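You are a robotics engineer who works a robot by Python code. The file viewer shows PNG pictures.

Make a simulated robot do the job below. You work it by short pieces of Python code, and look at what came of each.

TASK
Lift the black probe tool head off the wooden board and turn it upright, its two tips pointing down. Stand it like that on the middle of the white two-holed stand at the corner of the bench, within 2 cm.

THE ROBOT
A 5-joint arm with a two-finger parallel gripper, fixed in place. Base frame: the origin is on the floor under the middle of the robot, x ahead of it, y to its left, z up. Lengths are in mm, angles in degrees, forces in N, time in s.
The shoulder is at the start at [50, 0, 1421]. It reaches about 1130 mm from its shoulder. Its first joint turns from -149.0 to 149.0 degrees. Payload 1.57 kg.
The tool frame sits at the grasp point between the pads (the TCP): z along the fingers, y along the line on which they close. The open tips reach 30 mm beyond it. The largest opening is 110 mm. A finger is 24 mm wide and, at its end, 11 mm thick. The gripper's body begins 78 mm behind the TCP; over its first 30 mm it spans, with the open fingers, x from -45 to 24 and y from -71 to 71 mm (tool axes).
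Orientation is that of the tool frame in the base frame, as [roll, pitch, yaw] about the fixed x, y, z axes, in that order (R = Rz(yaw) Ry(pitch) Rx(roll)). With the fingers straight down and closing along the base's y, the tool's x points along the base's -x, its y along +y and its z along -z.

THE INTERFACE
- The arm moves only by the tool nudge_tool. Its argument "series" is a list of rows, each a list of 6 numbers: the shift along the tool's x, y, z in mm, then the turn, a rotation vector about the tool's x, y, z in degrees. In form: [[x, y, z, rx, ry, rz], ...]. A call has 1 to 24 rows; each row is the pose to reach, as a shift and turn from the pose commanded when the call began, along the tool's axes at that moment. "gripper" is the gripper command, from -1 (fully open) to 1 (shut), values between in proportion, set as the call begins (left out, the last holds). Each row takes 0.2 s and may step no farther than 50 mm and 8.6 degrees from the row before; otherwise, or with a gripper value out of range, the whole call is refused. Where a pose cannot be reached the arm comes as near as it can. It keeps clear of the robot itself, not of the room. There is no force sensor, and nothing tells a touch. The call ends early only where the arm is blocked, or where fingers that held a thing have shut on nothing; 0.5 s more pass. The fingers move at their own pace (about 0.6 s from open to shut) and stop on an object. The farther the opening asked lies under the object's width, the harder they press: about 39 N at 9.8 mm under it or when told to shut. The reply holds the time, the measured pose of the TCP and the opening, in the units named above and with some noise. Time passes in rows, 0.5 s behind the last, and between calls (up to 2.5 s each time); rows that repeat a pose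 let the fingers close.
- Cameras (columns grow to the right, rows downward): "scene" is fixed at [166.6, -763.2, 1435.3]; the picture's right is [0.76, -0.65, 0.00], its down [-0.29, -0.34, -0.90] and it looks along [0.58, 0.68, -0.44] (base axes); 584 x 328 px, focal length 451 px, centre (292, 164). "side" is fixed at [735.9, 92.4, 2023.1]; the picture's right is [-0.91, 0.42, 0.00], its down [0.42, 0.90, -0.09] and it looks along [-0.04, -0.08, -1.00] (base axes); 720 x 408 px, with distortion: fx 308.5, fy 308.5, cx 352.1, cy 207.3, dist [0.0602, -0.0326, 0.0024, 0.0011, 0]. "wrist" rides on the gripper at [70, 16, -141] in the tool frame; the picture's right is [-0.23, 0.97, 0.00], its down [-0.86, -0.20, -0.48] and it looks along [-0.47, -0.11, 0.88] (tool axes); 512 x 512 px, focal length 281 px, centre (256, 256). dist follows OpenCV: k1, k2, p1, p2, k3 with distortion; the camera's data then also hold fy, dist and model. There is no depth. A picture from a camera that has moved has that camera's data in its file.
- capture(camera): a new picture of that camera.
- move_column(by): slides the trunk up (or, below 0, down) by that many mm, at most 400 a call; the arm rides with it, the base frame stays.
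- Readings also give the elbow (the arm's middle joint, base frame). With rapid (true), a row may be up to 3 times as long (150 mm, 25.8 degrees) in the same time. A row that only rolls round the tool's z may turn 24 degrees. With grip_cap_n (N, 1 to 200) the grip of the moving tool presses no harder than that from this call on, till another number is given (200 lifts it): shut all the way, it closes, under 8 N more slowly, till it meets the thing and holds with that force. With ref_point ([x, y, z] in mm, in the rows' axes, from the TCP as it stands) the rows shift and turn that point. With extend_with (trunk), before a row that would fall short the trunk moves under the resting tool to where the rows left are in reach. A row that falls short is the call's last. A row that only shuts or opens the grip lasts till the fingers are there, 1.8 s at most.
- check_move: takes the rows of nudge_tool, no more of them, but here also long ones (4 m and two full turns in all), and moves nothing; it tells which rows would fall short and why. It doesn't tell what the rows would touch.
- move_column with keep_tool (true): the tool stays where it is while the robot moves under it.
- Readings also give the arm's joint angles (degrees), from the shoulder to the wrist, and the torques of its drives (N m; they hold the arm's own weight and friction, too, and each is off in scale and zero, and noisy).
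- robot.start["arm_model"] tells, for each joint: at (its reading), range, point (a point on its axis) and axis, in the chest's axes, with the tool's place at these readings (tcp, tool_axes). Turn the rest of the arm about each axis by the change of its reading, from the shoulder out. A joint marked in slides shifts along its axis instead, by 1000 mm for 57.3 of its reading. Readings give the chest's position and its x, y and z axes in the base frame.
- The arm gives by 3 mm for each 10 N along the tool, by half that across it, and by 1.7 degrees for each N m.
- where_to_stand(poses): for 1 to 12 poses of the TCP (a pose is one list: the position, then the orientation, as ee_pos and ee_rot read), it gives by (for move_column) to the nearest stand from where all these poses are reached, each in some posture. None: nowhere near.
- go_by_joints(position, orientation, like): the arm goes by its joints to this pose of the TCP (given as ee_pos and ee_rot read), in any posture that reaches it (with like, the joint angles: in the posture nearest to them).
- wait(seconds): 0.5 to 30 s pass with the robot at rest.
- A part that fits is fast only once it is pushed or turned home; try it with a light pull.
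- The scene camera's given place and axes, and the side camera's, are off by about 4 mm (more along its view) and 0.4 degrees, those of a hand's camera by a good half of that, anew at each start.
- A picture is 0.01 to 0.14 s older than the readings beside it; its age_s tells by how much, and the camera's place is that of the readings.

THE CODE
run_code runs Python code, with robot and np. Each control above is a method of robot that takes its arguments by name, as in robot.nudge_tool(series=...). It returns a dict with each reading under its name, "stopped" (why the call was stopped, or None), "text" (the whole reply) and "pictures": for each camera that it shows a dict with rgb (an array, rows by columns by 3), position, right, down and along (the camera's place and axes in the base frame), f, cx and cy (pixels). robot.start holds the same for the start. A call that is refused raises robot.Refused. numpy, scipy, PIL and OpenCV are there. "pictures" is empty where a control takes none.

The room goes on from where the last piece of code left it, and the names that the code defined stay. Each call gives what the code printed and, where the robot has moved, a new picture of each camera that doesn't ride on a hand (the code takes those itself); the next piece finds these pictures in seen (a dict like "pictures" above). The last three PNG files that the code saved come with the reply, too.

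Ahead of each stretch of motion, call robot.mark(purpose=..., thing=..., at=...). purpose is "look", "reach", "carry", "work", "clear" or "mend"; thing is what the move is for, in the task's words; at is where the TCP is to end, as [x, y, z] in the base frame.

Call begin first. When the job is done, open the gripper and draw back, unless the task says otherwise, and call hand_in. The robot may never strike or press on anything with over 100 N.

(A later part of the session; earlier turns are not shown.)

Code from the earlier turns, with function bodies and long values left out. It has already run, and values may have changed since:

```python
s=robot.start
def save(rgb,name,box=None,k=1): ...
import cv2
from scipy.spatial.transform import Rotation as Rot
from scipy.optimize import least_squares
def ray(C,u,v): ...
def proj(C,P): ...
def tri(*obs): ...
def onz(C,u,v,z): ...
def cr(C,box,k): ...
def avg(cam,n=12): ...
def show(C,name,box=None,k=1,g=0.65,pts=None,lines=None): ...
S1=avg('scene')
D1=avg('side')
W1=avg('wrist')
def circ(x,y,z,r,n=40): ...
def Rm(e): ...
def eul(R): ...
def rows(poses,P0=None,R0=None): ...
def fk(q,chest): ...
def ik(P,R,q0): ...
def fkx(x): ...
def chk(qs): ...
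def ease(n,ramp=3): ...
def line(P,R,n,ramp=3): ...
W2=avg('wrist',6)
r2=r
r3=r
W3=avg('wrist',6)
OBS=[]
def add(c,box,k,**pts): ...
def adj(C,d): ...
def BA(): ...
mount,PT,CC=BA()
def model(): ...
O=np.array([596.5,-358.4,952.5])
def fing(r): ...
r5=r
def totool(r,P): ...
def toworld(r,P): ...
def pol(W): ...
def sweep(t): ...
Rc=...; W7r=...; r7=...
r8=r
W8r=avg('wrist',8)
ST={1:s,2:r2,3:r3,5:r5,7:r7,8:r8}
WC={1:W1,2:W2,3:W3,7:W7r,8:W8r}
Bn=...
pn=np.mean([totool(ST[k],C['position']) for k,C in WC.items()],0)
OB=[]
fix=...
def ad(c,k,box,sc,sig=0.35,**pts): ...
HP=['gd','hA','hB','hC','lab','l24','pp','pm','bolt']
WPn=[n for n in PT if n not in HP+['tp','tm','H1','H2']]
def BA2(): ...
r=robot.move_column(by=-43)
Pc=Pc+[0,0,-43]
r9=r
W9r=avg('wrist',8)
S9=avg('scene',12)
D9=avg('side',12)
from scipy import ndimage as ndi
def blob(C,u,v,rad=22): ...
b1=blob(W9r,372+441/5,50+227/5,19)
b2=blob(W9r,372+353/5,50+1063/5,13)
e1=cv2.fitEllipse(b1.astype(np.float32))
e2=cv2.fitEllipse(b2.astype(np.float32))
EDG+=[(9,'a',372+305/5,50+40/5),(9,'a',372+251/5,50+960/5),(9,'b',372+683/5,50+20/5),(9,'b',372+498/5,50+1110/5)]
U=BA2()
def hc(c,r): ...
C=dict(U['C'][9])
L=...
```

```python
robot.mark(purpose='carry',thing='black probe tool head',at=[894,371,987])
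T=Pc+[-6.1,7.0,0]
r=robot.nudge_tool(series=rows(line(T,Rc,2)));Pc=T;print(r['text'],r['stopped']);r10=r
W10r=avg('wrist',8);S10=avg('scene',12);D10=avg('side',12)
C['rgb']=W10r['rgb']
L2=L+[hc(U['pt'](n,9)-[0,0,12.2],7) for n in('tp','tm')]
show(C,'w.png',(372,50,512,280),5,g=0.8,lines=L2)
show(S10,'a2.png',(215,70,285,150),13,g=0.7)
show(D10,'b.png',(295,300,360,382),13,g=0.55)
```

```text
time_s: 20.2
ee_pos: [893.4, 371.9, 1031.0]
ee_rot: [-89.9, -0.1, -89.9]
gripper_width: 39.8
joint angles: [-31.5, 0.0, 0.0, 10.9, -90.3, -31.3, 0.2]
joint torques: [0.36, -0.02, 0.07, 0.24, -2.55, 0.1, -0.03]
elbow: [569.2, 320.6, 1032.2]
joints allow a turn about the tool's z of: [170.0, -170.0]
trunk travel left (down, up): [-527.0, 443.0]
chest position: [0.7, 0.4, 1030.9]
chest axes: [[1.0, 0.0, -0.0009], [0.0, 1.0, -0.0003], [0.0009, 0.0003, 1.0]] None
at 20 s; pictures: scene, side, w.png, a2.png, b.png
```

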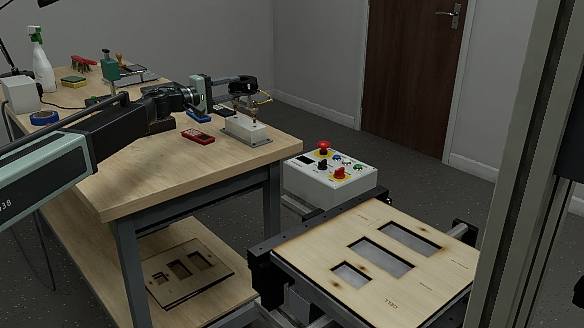

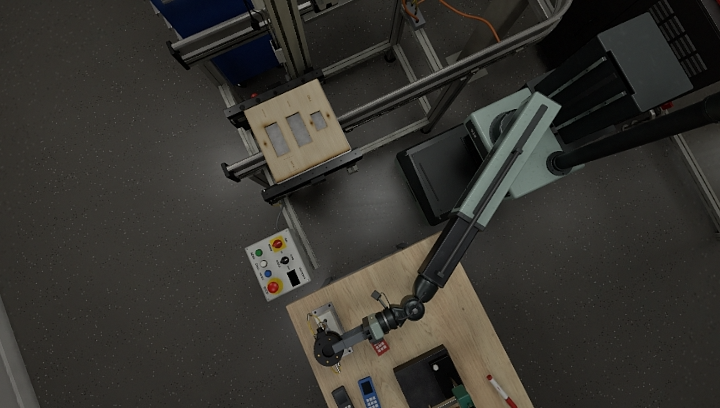

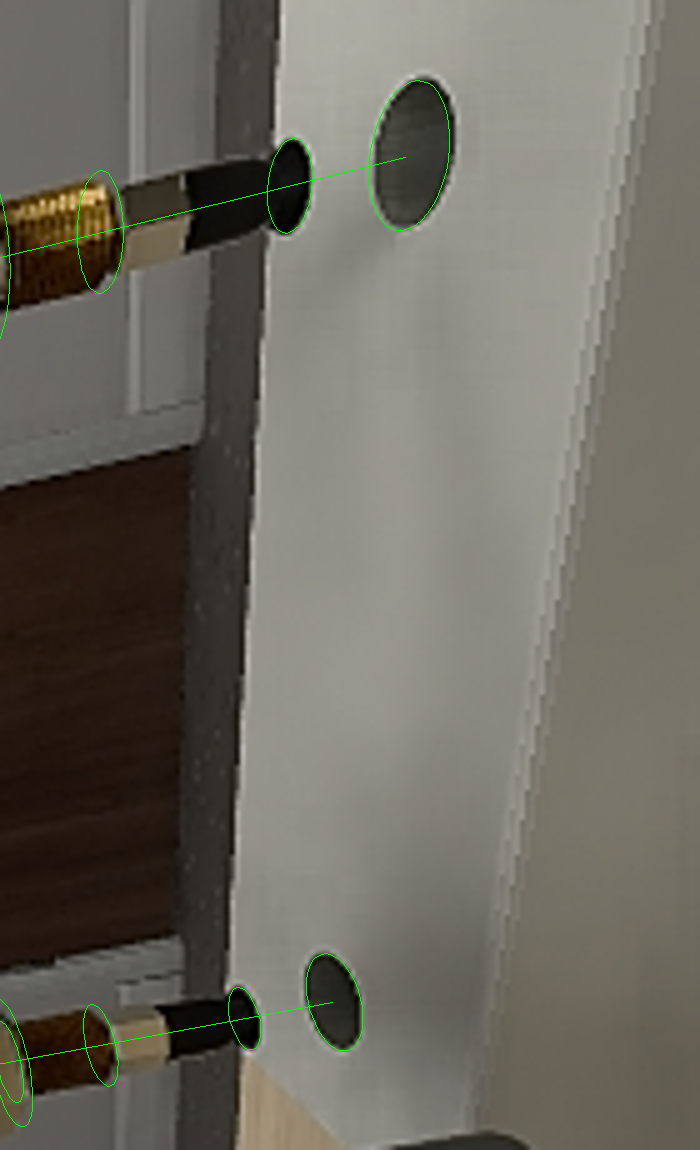

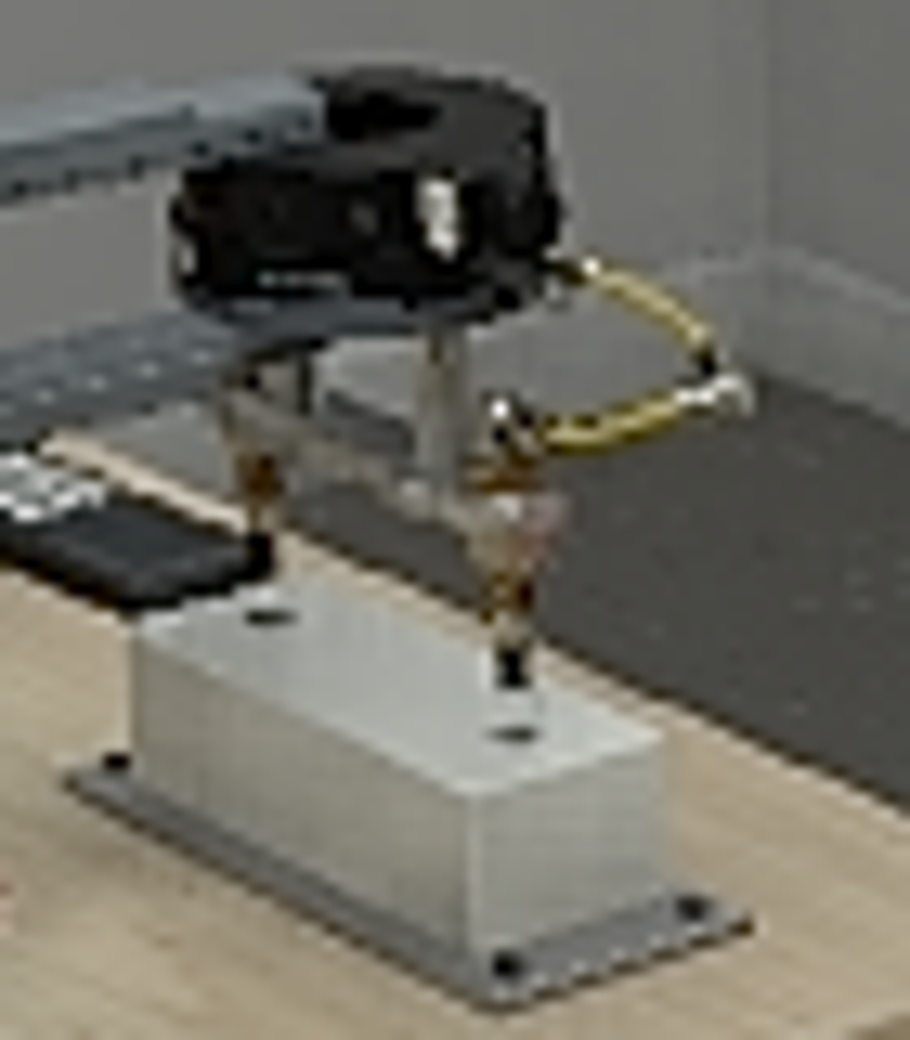

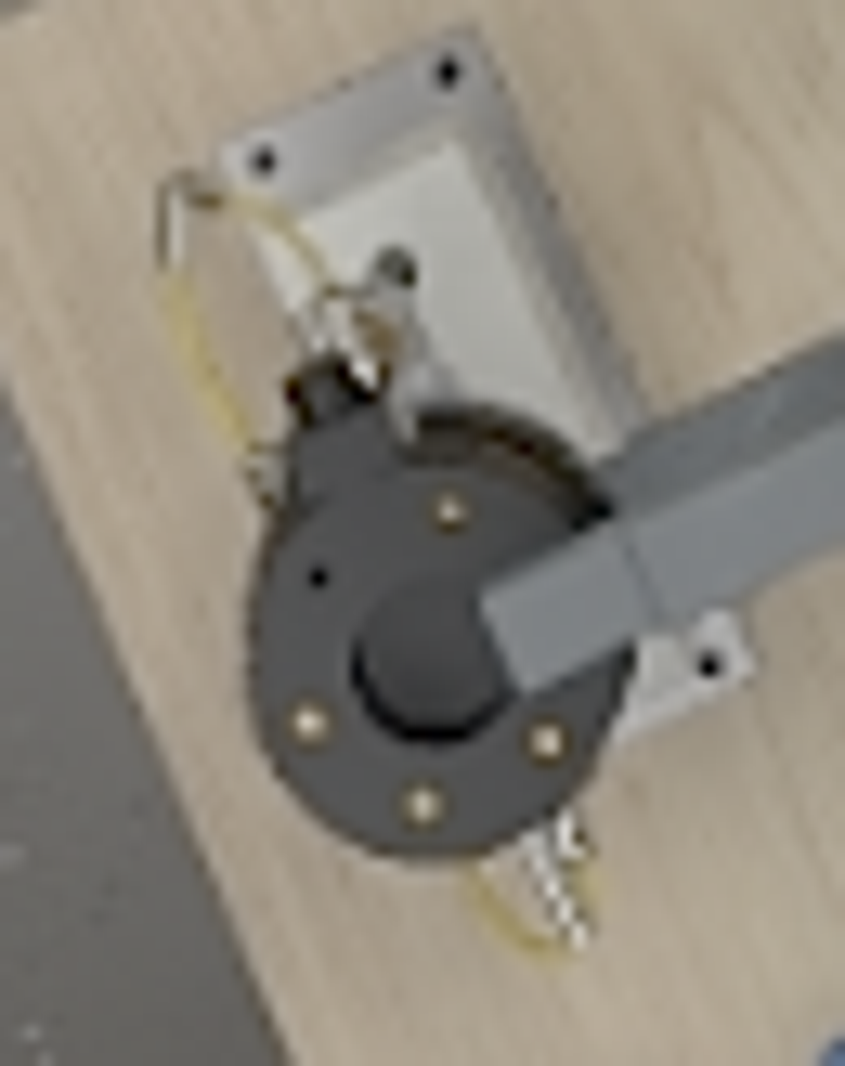

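```python
r=robot.move_column(by=-30);Pc=Pc+[0,0,-30];print(r['text'],r['stopped']);r11=r
C['rgb']=avg('wrist',8)['rgb']
L2=[hc(U['pt'](n,9)+[0,0,17.7],7) for n in('tp','tm')]+[hc(U['pt'](n,9)+[0,0,33],9.5) for n in('tp','tm')]
show(C,'w.png',(312,55,452,285),5,g=0.8,lines=L2)
show(avg('scene',8),'a2.png',(215,70,285,150),10,g=0.7)
```

```text
time_s: 21.2
ee_pos: [893.4, 371.8, 1000.3]
ee_rot: [-89.9, -0.1, -89.9]
gripper_width: 39.8
joint angles: [-31.5, 0.0, 0.0, 10.9, -90.3, -31.4, 0.2]
joint torques: [-0.26, -0.03, 0.07, -0.32, -2.43, -0.05, -0.06]
elbow: [573.1, 319.7, 1004.0]
trunk travel left (down, up): [-497.0, 473.0]
chest position: [0.2, -0.5, 1000.3]
chest axes: [[1.0, 0.0, -0.0008], [0.0, 1.0, -0.0004], [0.0008, 0.0004, 1.0]] None
at 21 s; pictures: scene, side, w.png, a2.png
```

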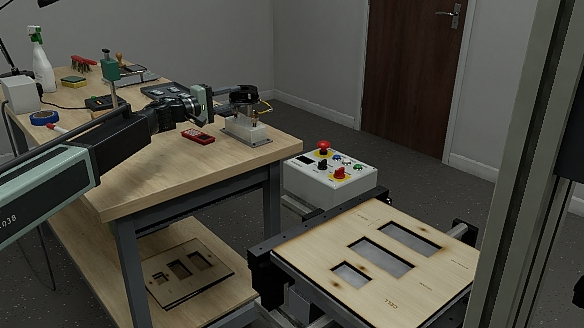

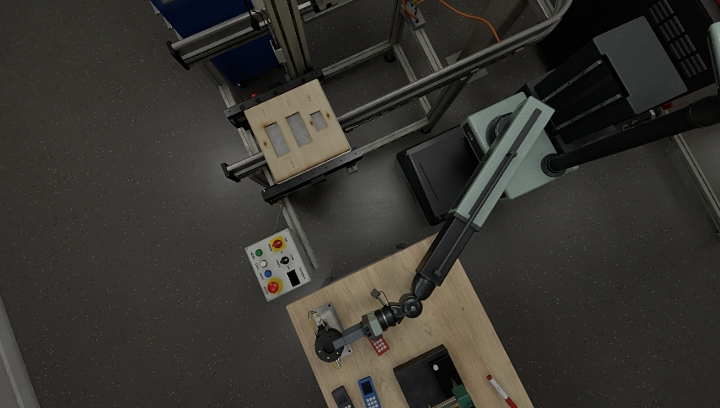

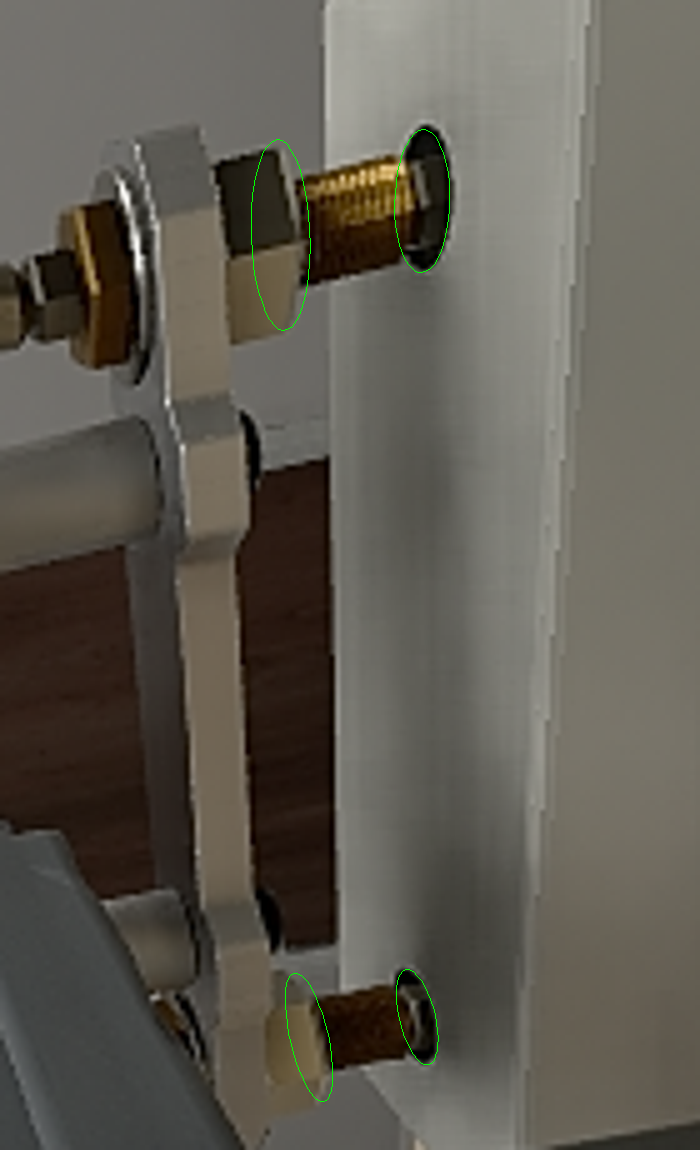

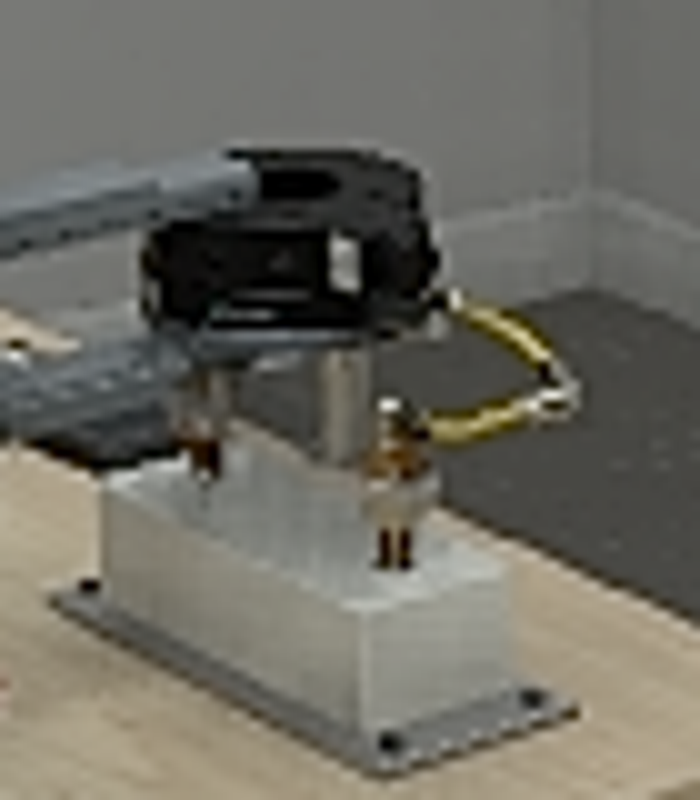

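```python
r=robot.move_column(by=-15);Pc=Pc+[0,0,-15];print(r['text'],r['stopped']);r12=r
C['rgb']=avg('wrist',8)['rgb'];W12=C['rgb']
show(C,'w.png',(312,55,452,285),5,g=0.7)
show(avg('scene',8),'a2.png',(130,50,290,160),7,g=0.7)
```

```text
time_s: 22.1
ee_pos: [894.6, 372.1, 987.2]
ee_rot: [-90.0, -0.1, -89.9]
gripper_width: 39.8
joint angles: [-31.5, 0.0, 0.0, 10.9, -90.1, -31.3, 0.0]
joint torques: [-0.46, -0.02, 0.07, 0.05, -2.65, -0.07, 0.0]
elbow: [572.1, 315.3, 987.2]
trunk travel left (down, up): [-482.0, 488.0]
chest position: [1.3, 1.1, 987.1]
chest axes: [[1.0, 0.0, -0.0009], [0.0, 1.0, -0.0003], [0.0009, 0.0003, 1.0]] None
at 22 s; pictures: scene, side, w.png, a2.png
```

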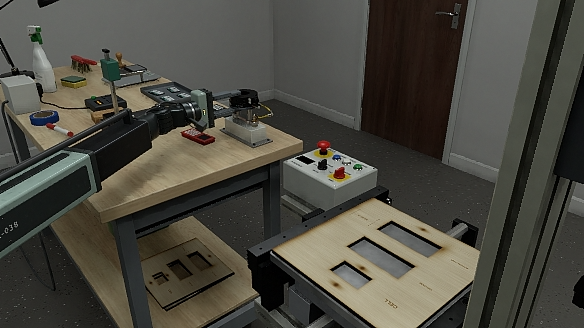

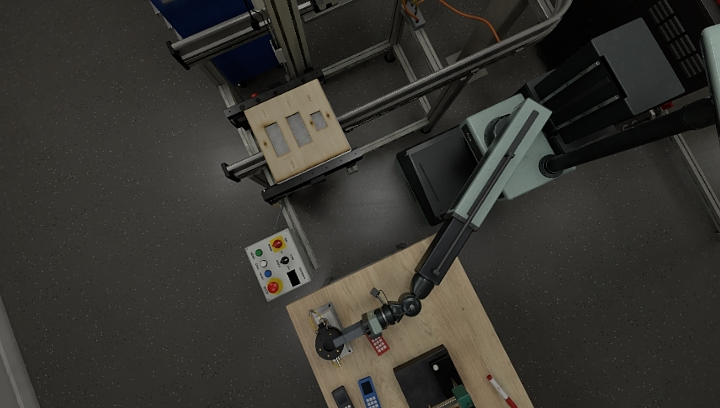

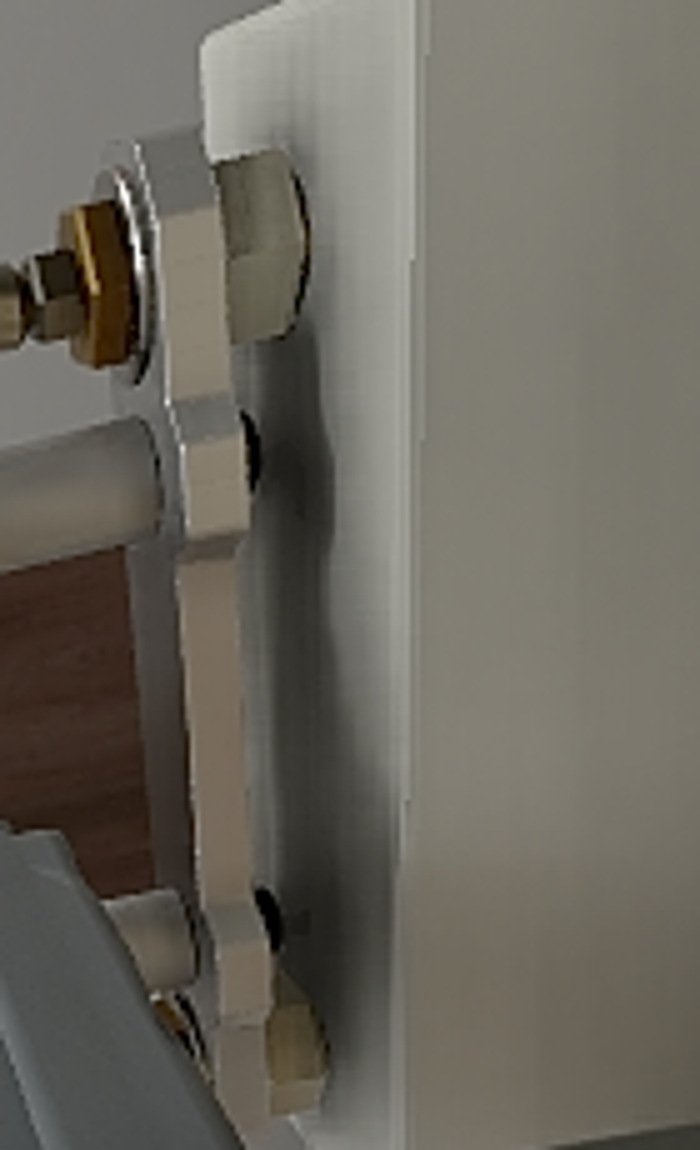

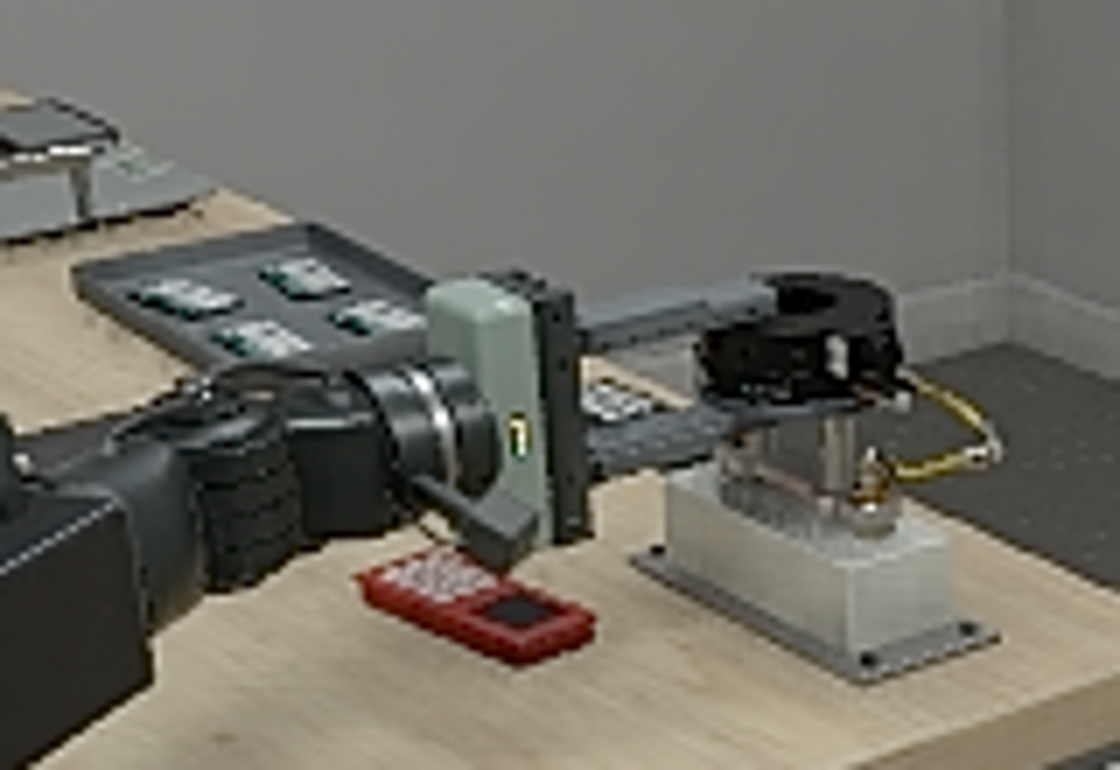

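```python
r=robot.move_column(by=-2);Pc=Pc+[0,0,-2];print(r['text'],r['stopped'])
C['rgb']=avg('wrist',8)['rgb']
show(C,'w.png',(312,55,452,285),5,g=0.7)
print(robot.check_move(series=rows(line(Pc+[-100,0,0],Rc,7)))['text'])
```

```text
time_s: 22.6
ee_pos: [893.8, 370.9, 985.0]
ee_rot: [-89.7, 0.3, -89.8]
gripper_width: 39.8
joint angles: [-31.5, 0.0, 0.0, 10.9, -90.8, -31.3, 0.9]
joint torques: [0.51, -0.01, 0.08, -0.74, -1.8, 0.05, -0.23]
elbow: [571.8, 318.4, 985.1]
trunk travel left (down, up): [-480.0, 490.0]
chest position: [0.3, 0.3, 983.7]
chest axes: [[1.0, 0.0, -0.0005], [0.0, 1.0, -0.0003], [0.0005, 0.0003, 1.0]] None
every row is in reach
at 23 s; pictures: scene, side, w.png
```

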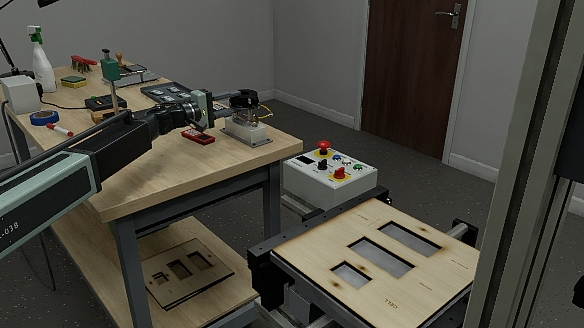

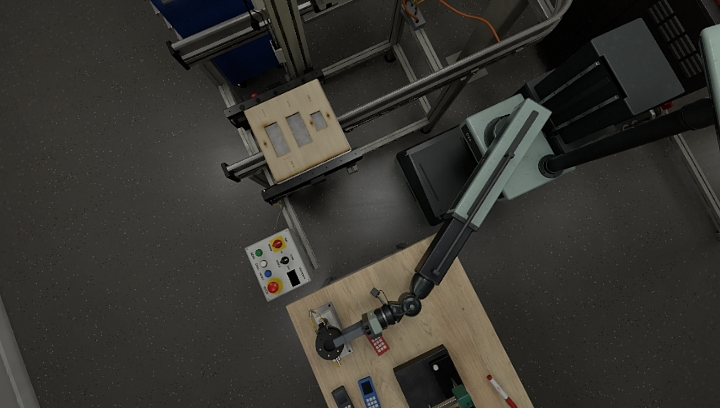

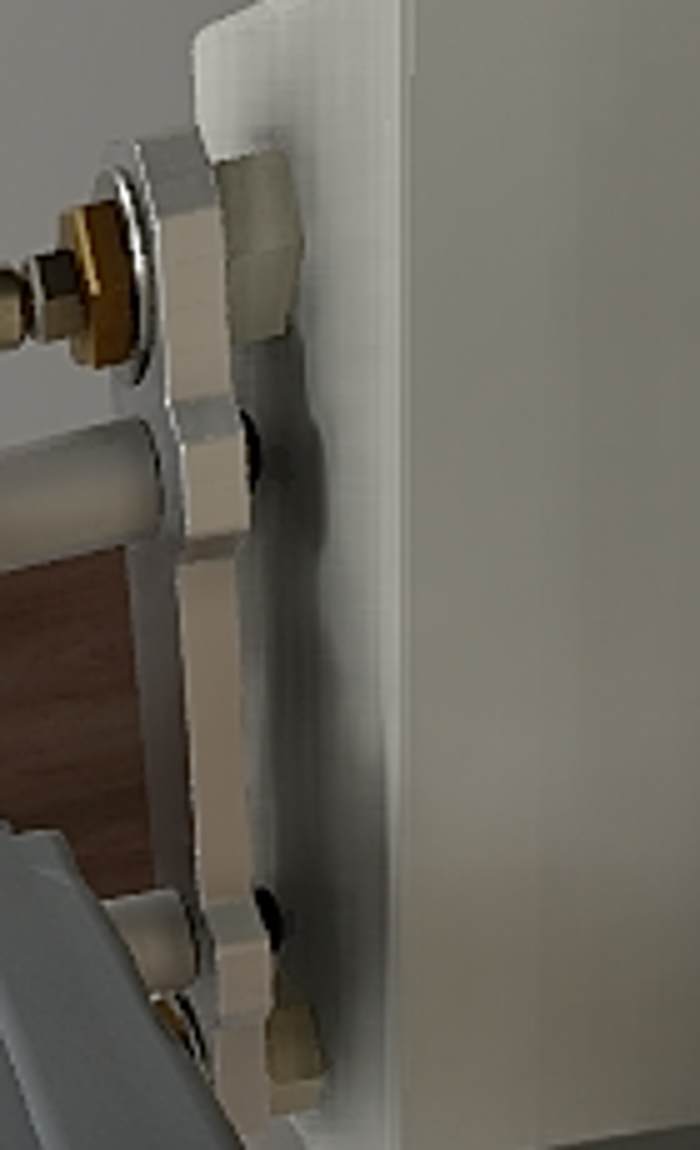

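```python
robot.mark(purpose='clear',thing='black probe tool head',at=[784,371,985])
r=robot.nudge_tool(series=[[0]*6],gripper=1-2*64/110);print(r['text'],r['stopped'])
C['rgb']=avg('wrist',6)['rgb']
show(C,'w.png',(130,50,470,330),3,g=0.7)
```

```text
time_s: 23.4
ee_pos: [893.9, 371.0, 985.4]
ee_rot: [-89.7, 0.2, -89.8]
gripper_width: 63.9
joint angles: [-31.5, 0.0, 0.0, 10.9, -90.7, -31.3, 0.8]
joint torques: [-0.1, -0.02, 0.06, 0.13, -1.0, -0.02, 0.02]
elbow: [572.2, 317.6, 984.7]
joints allow a turn about the tool's z of: [170.0, -170.0]
trunk travel left (down, up): [-480.0, 490.0]
chest position: [0.0, 0.1, 983.9]
chest axes: [[1.0, 0.0, -0.0001], [0.0, 1.0, -0.0001], [0.0001, 0.0001, 1.0]] None
at 23 s; pictures: scene, side, w.png
```

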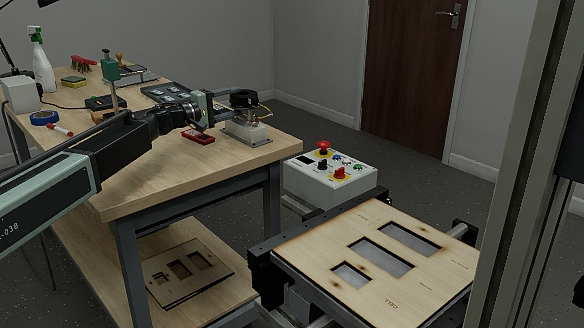

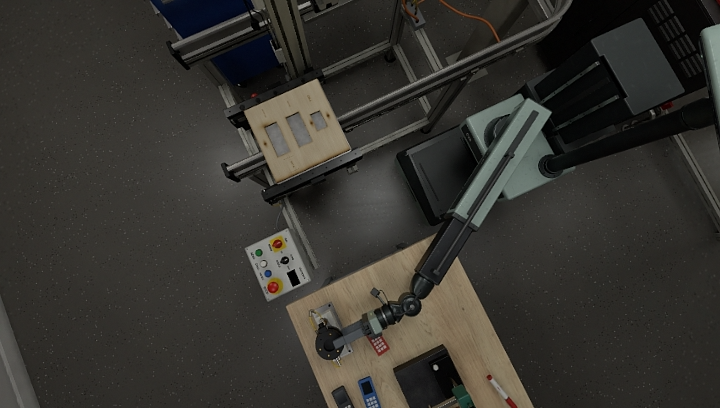

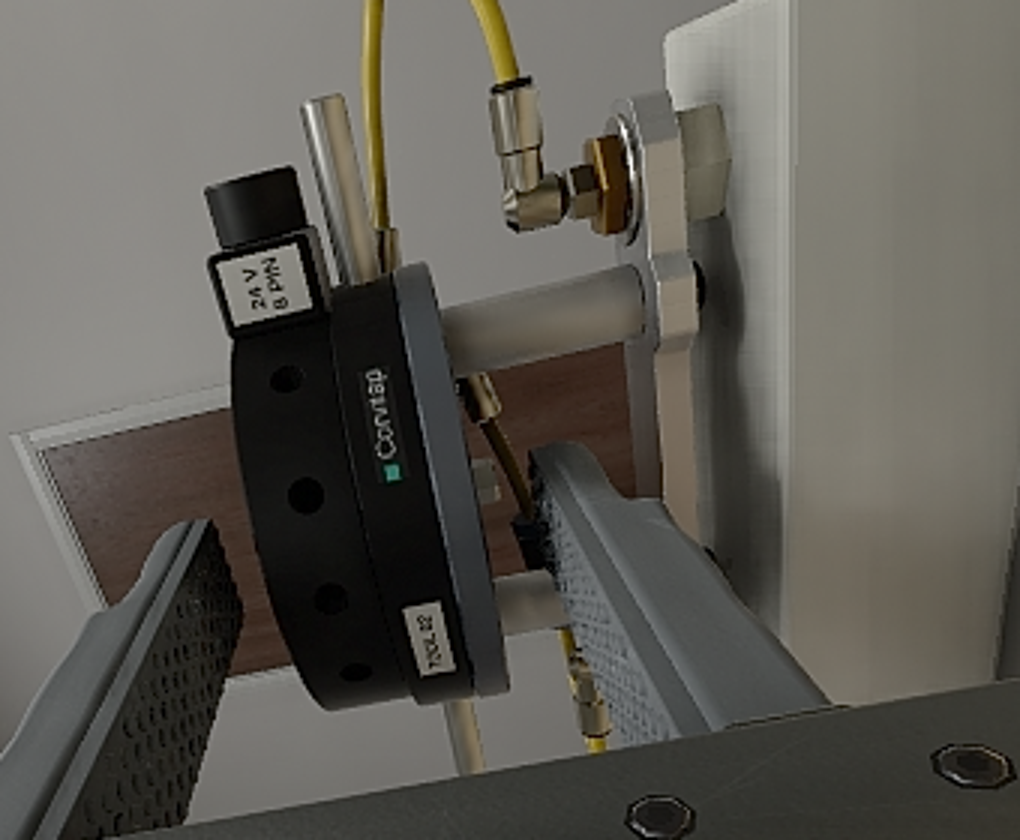

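```python
T=Pc+[-120,0,0]
robot.mark(purpose='clear',thing='black probe tool head',at=[774,371,985])
r=robot.nudge_tool(series=rows(line(T,Rc,7)));Pc=T;print(r['text'],r['stopped'])
We=avg('wrist',6);Se=avg('scene',8);De=avg('side',8)
show(We,'w.png',(150,30,450,330),3,g=0.7)
show(Se,'a.png',(170,70,300,160),7,g=0.7)
Dd=dict(U['C']['D']);Dd['rgb']=De['rgb']
show(Dd,'b.png',(285,285,400,390),8,g=0.6,pts=[U['st'][:3]+[0,0,95]])
```

```text
time_s: 25.2
ee_pos: [773.9, 372.9, 986.7]
ee_rot: [-89.6, 0.3, -89.8]
gripper_width: 63.9
joint angles: [-37.5, 0.0, 0.0, 5.2, -90.8, -37.3, 0.8]
joint torques: [-0.31, -0.02, 0.06, 0.67, -1.15, -0.11, 0.01]
elbow: [457.4, 312.2, 983.0]
joints allow a turn about the tool's z of: [170.0, -170.0]
trunk travel left (down, up): [-480.0, 490.0]
chest position: [-0.1, -0.0, 983.9]
chest axes: [[1.0, 0.0, 0.0], [0.0, 1.0, 0.0], [0.0, 0.0, 1.0]] None
at 25 s; pictures: scene, side, w.png, a.png, b.png
```

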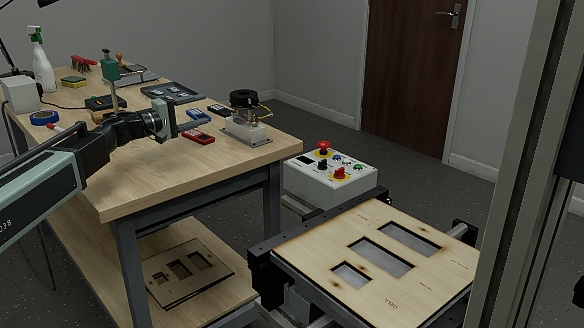

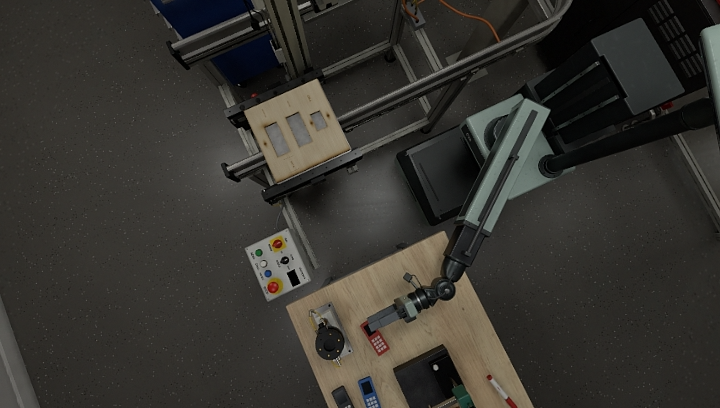

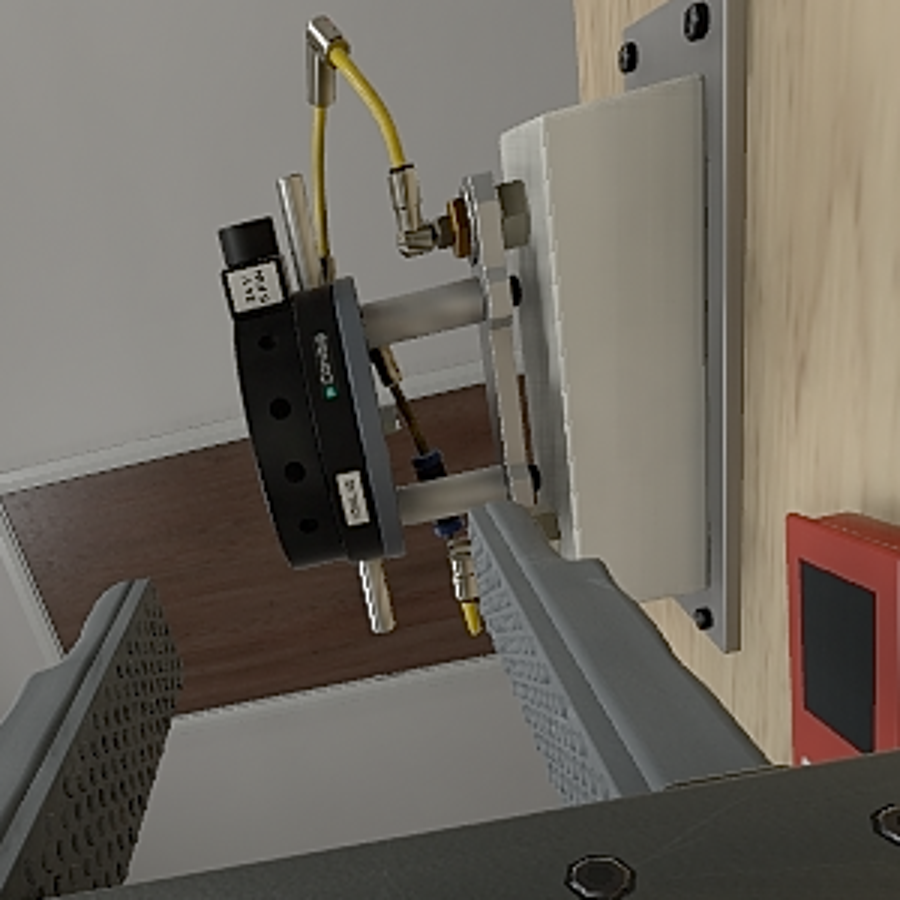

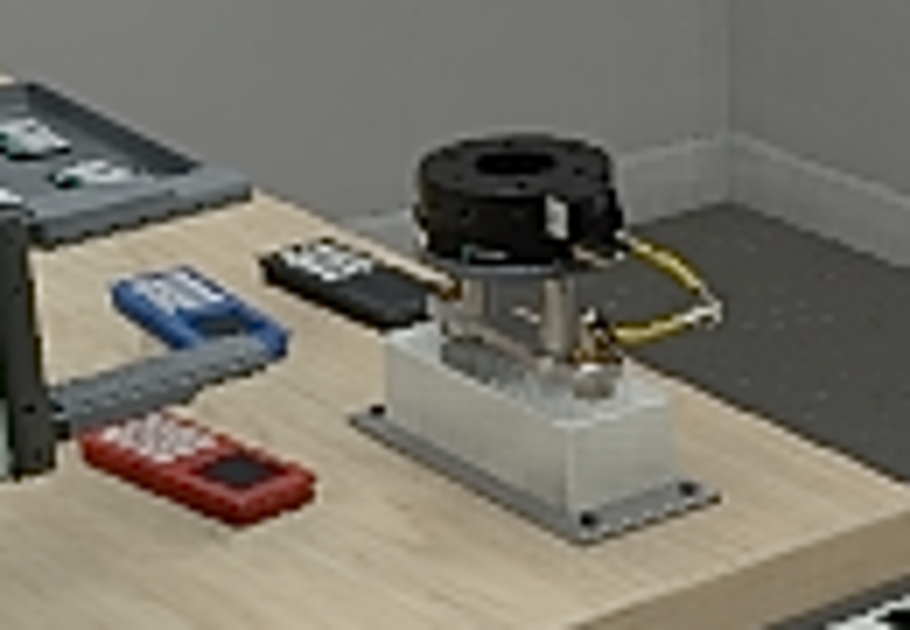

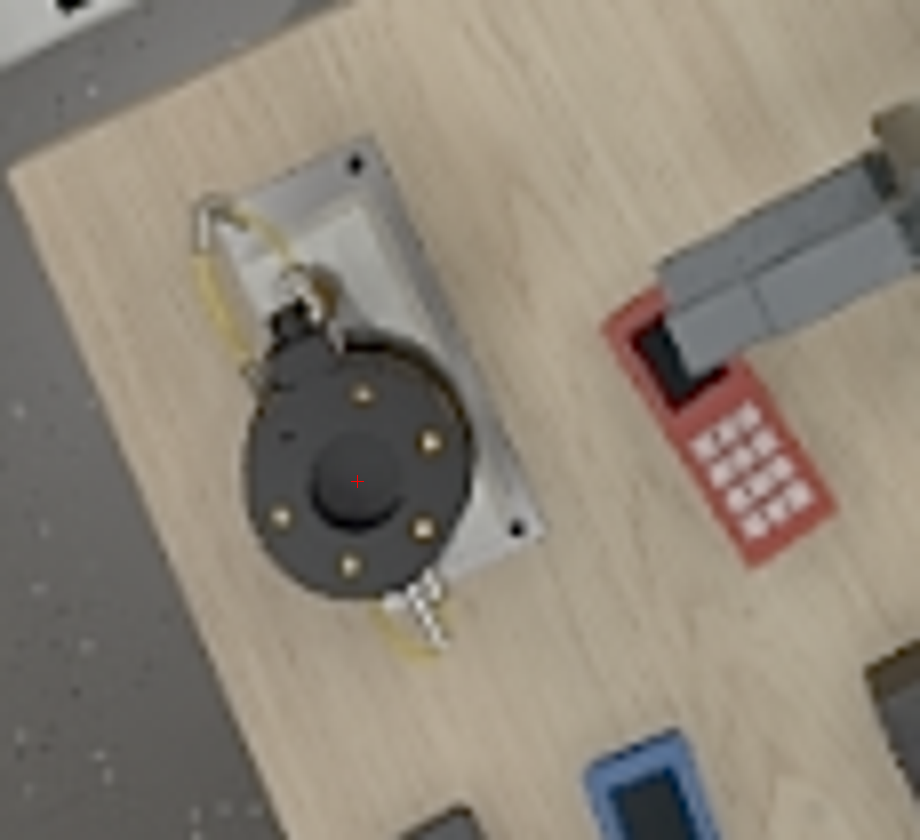

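Request:
hand_in()

```text
Handed in.
```

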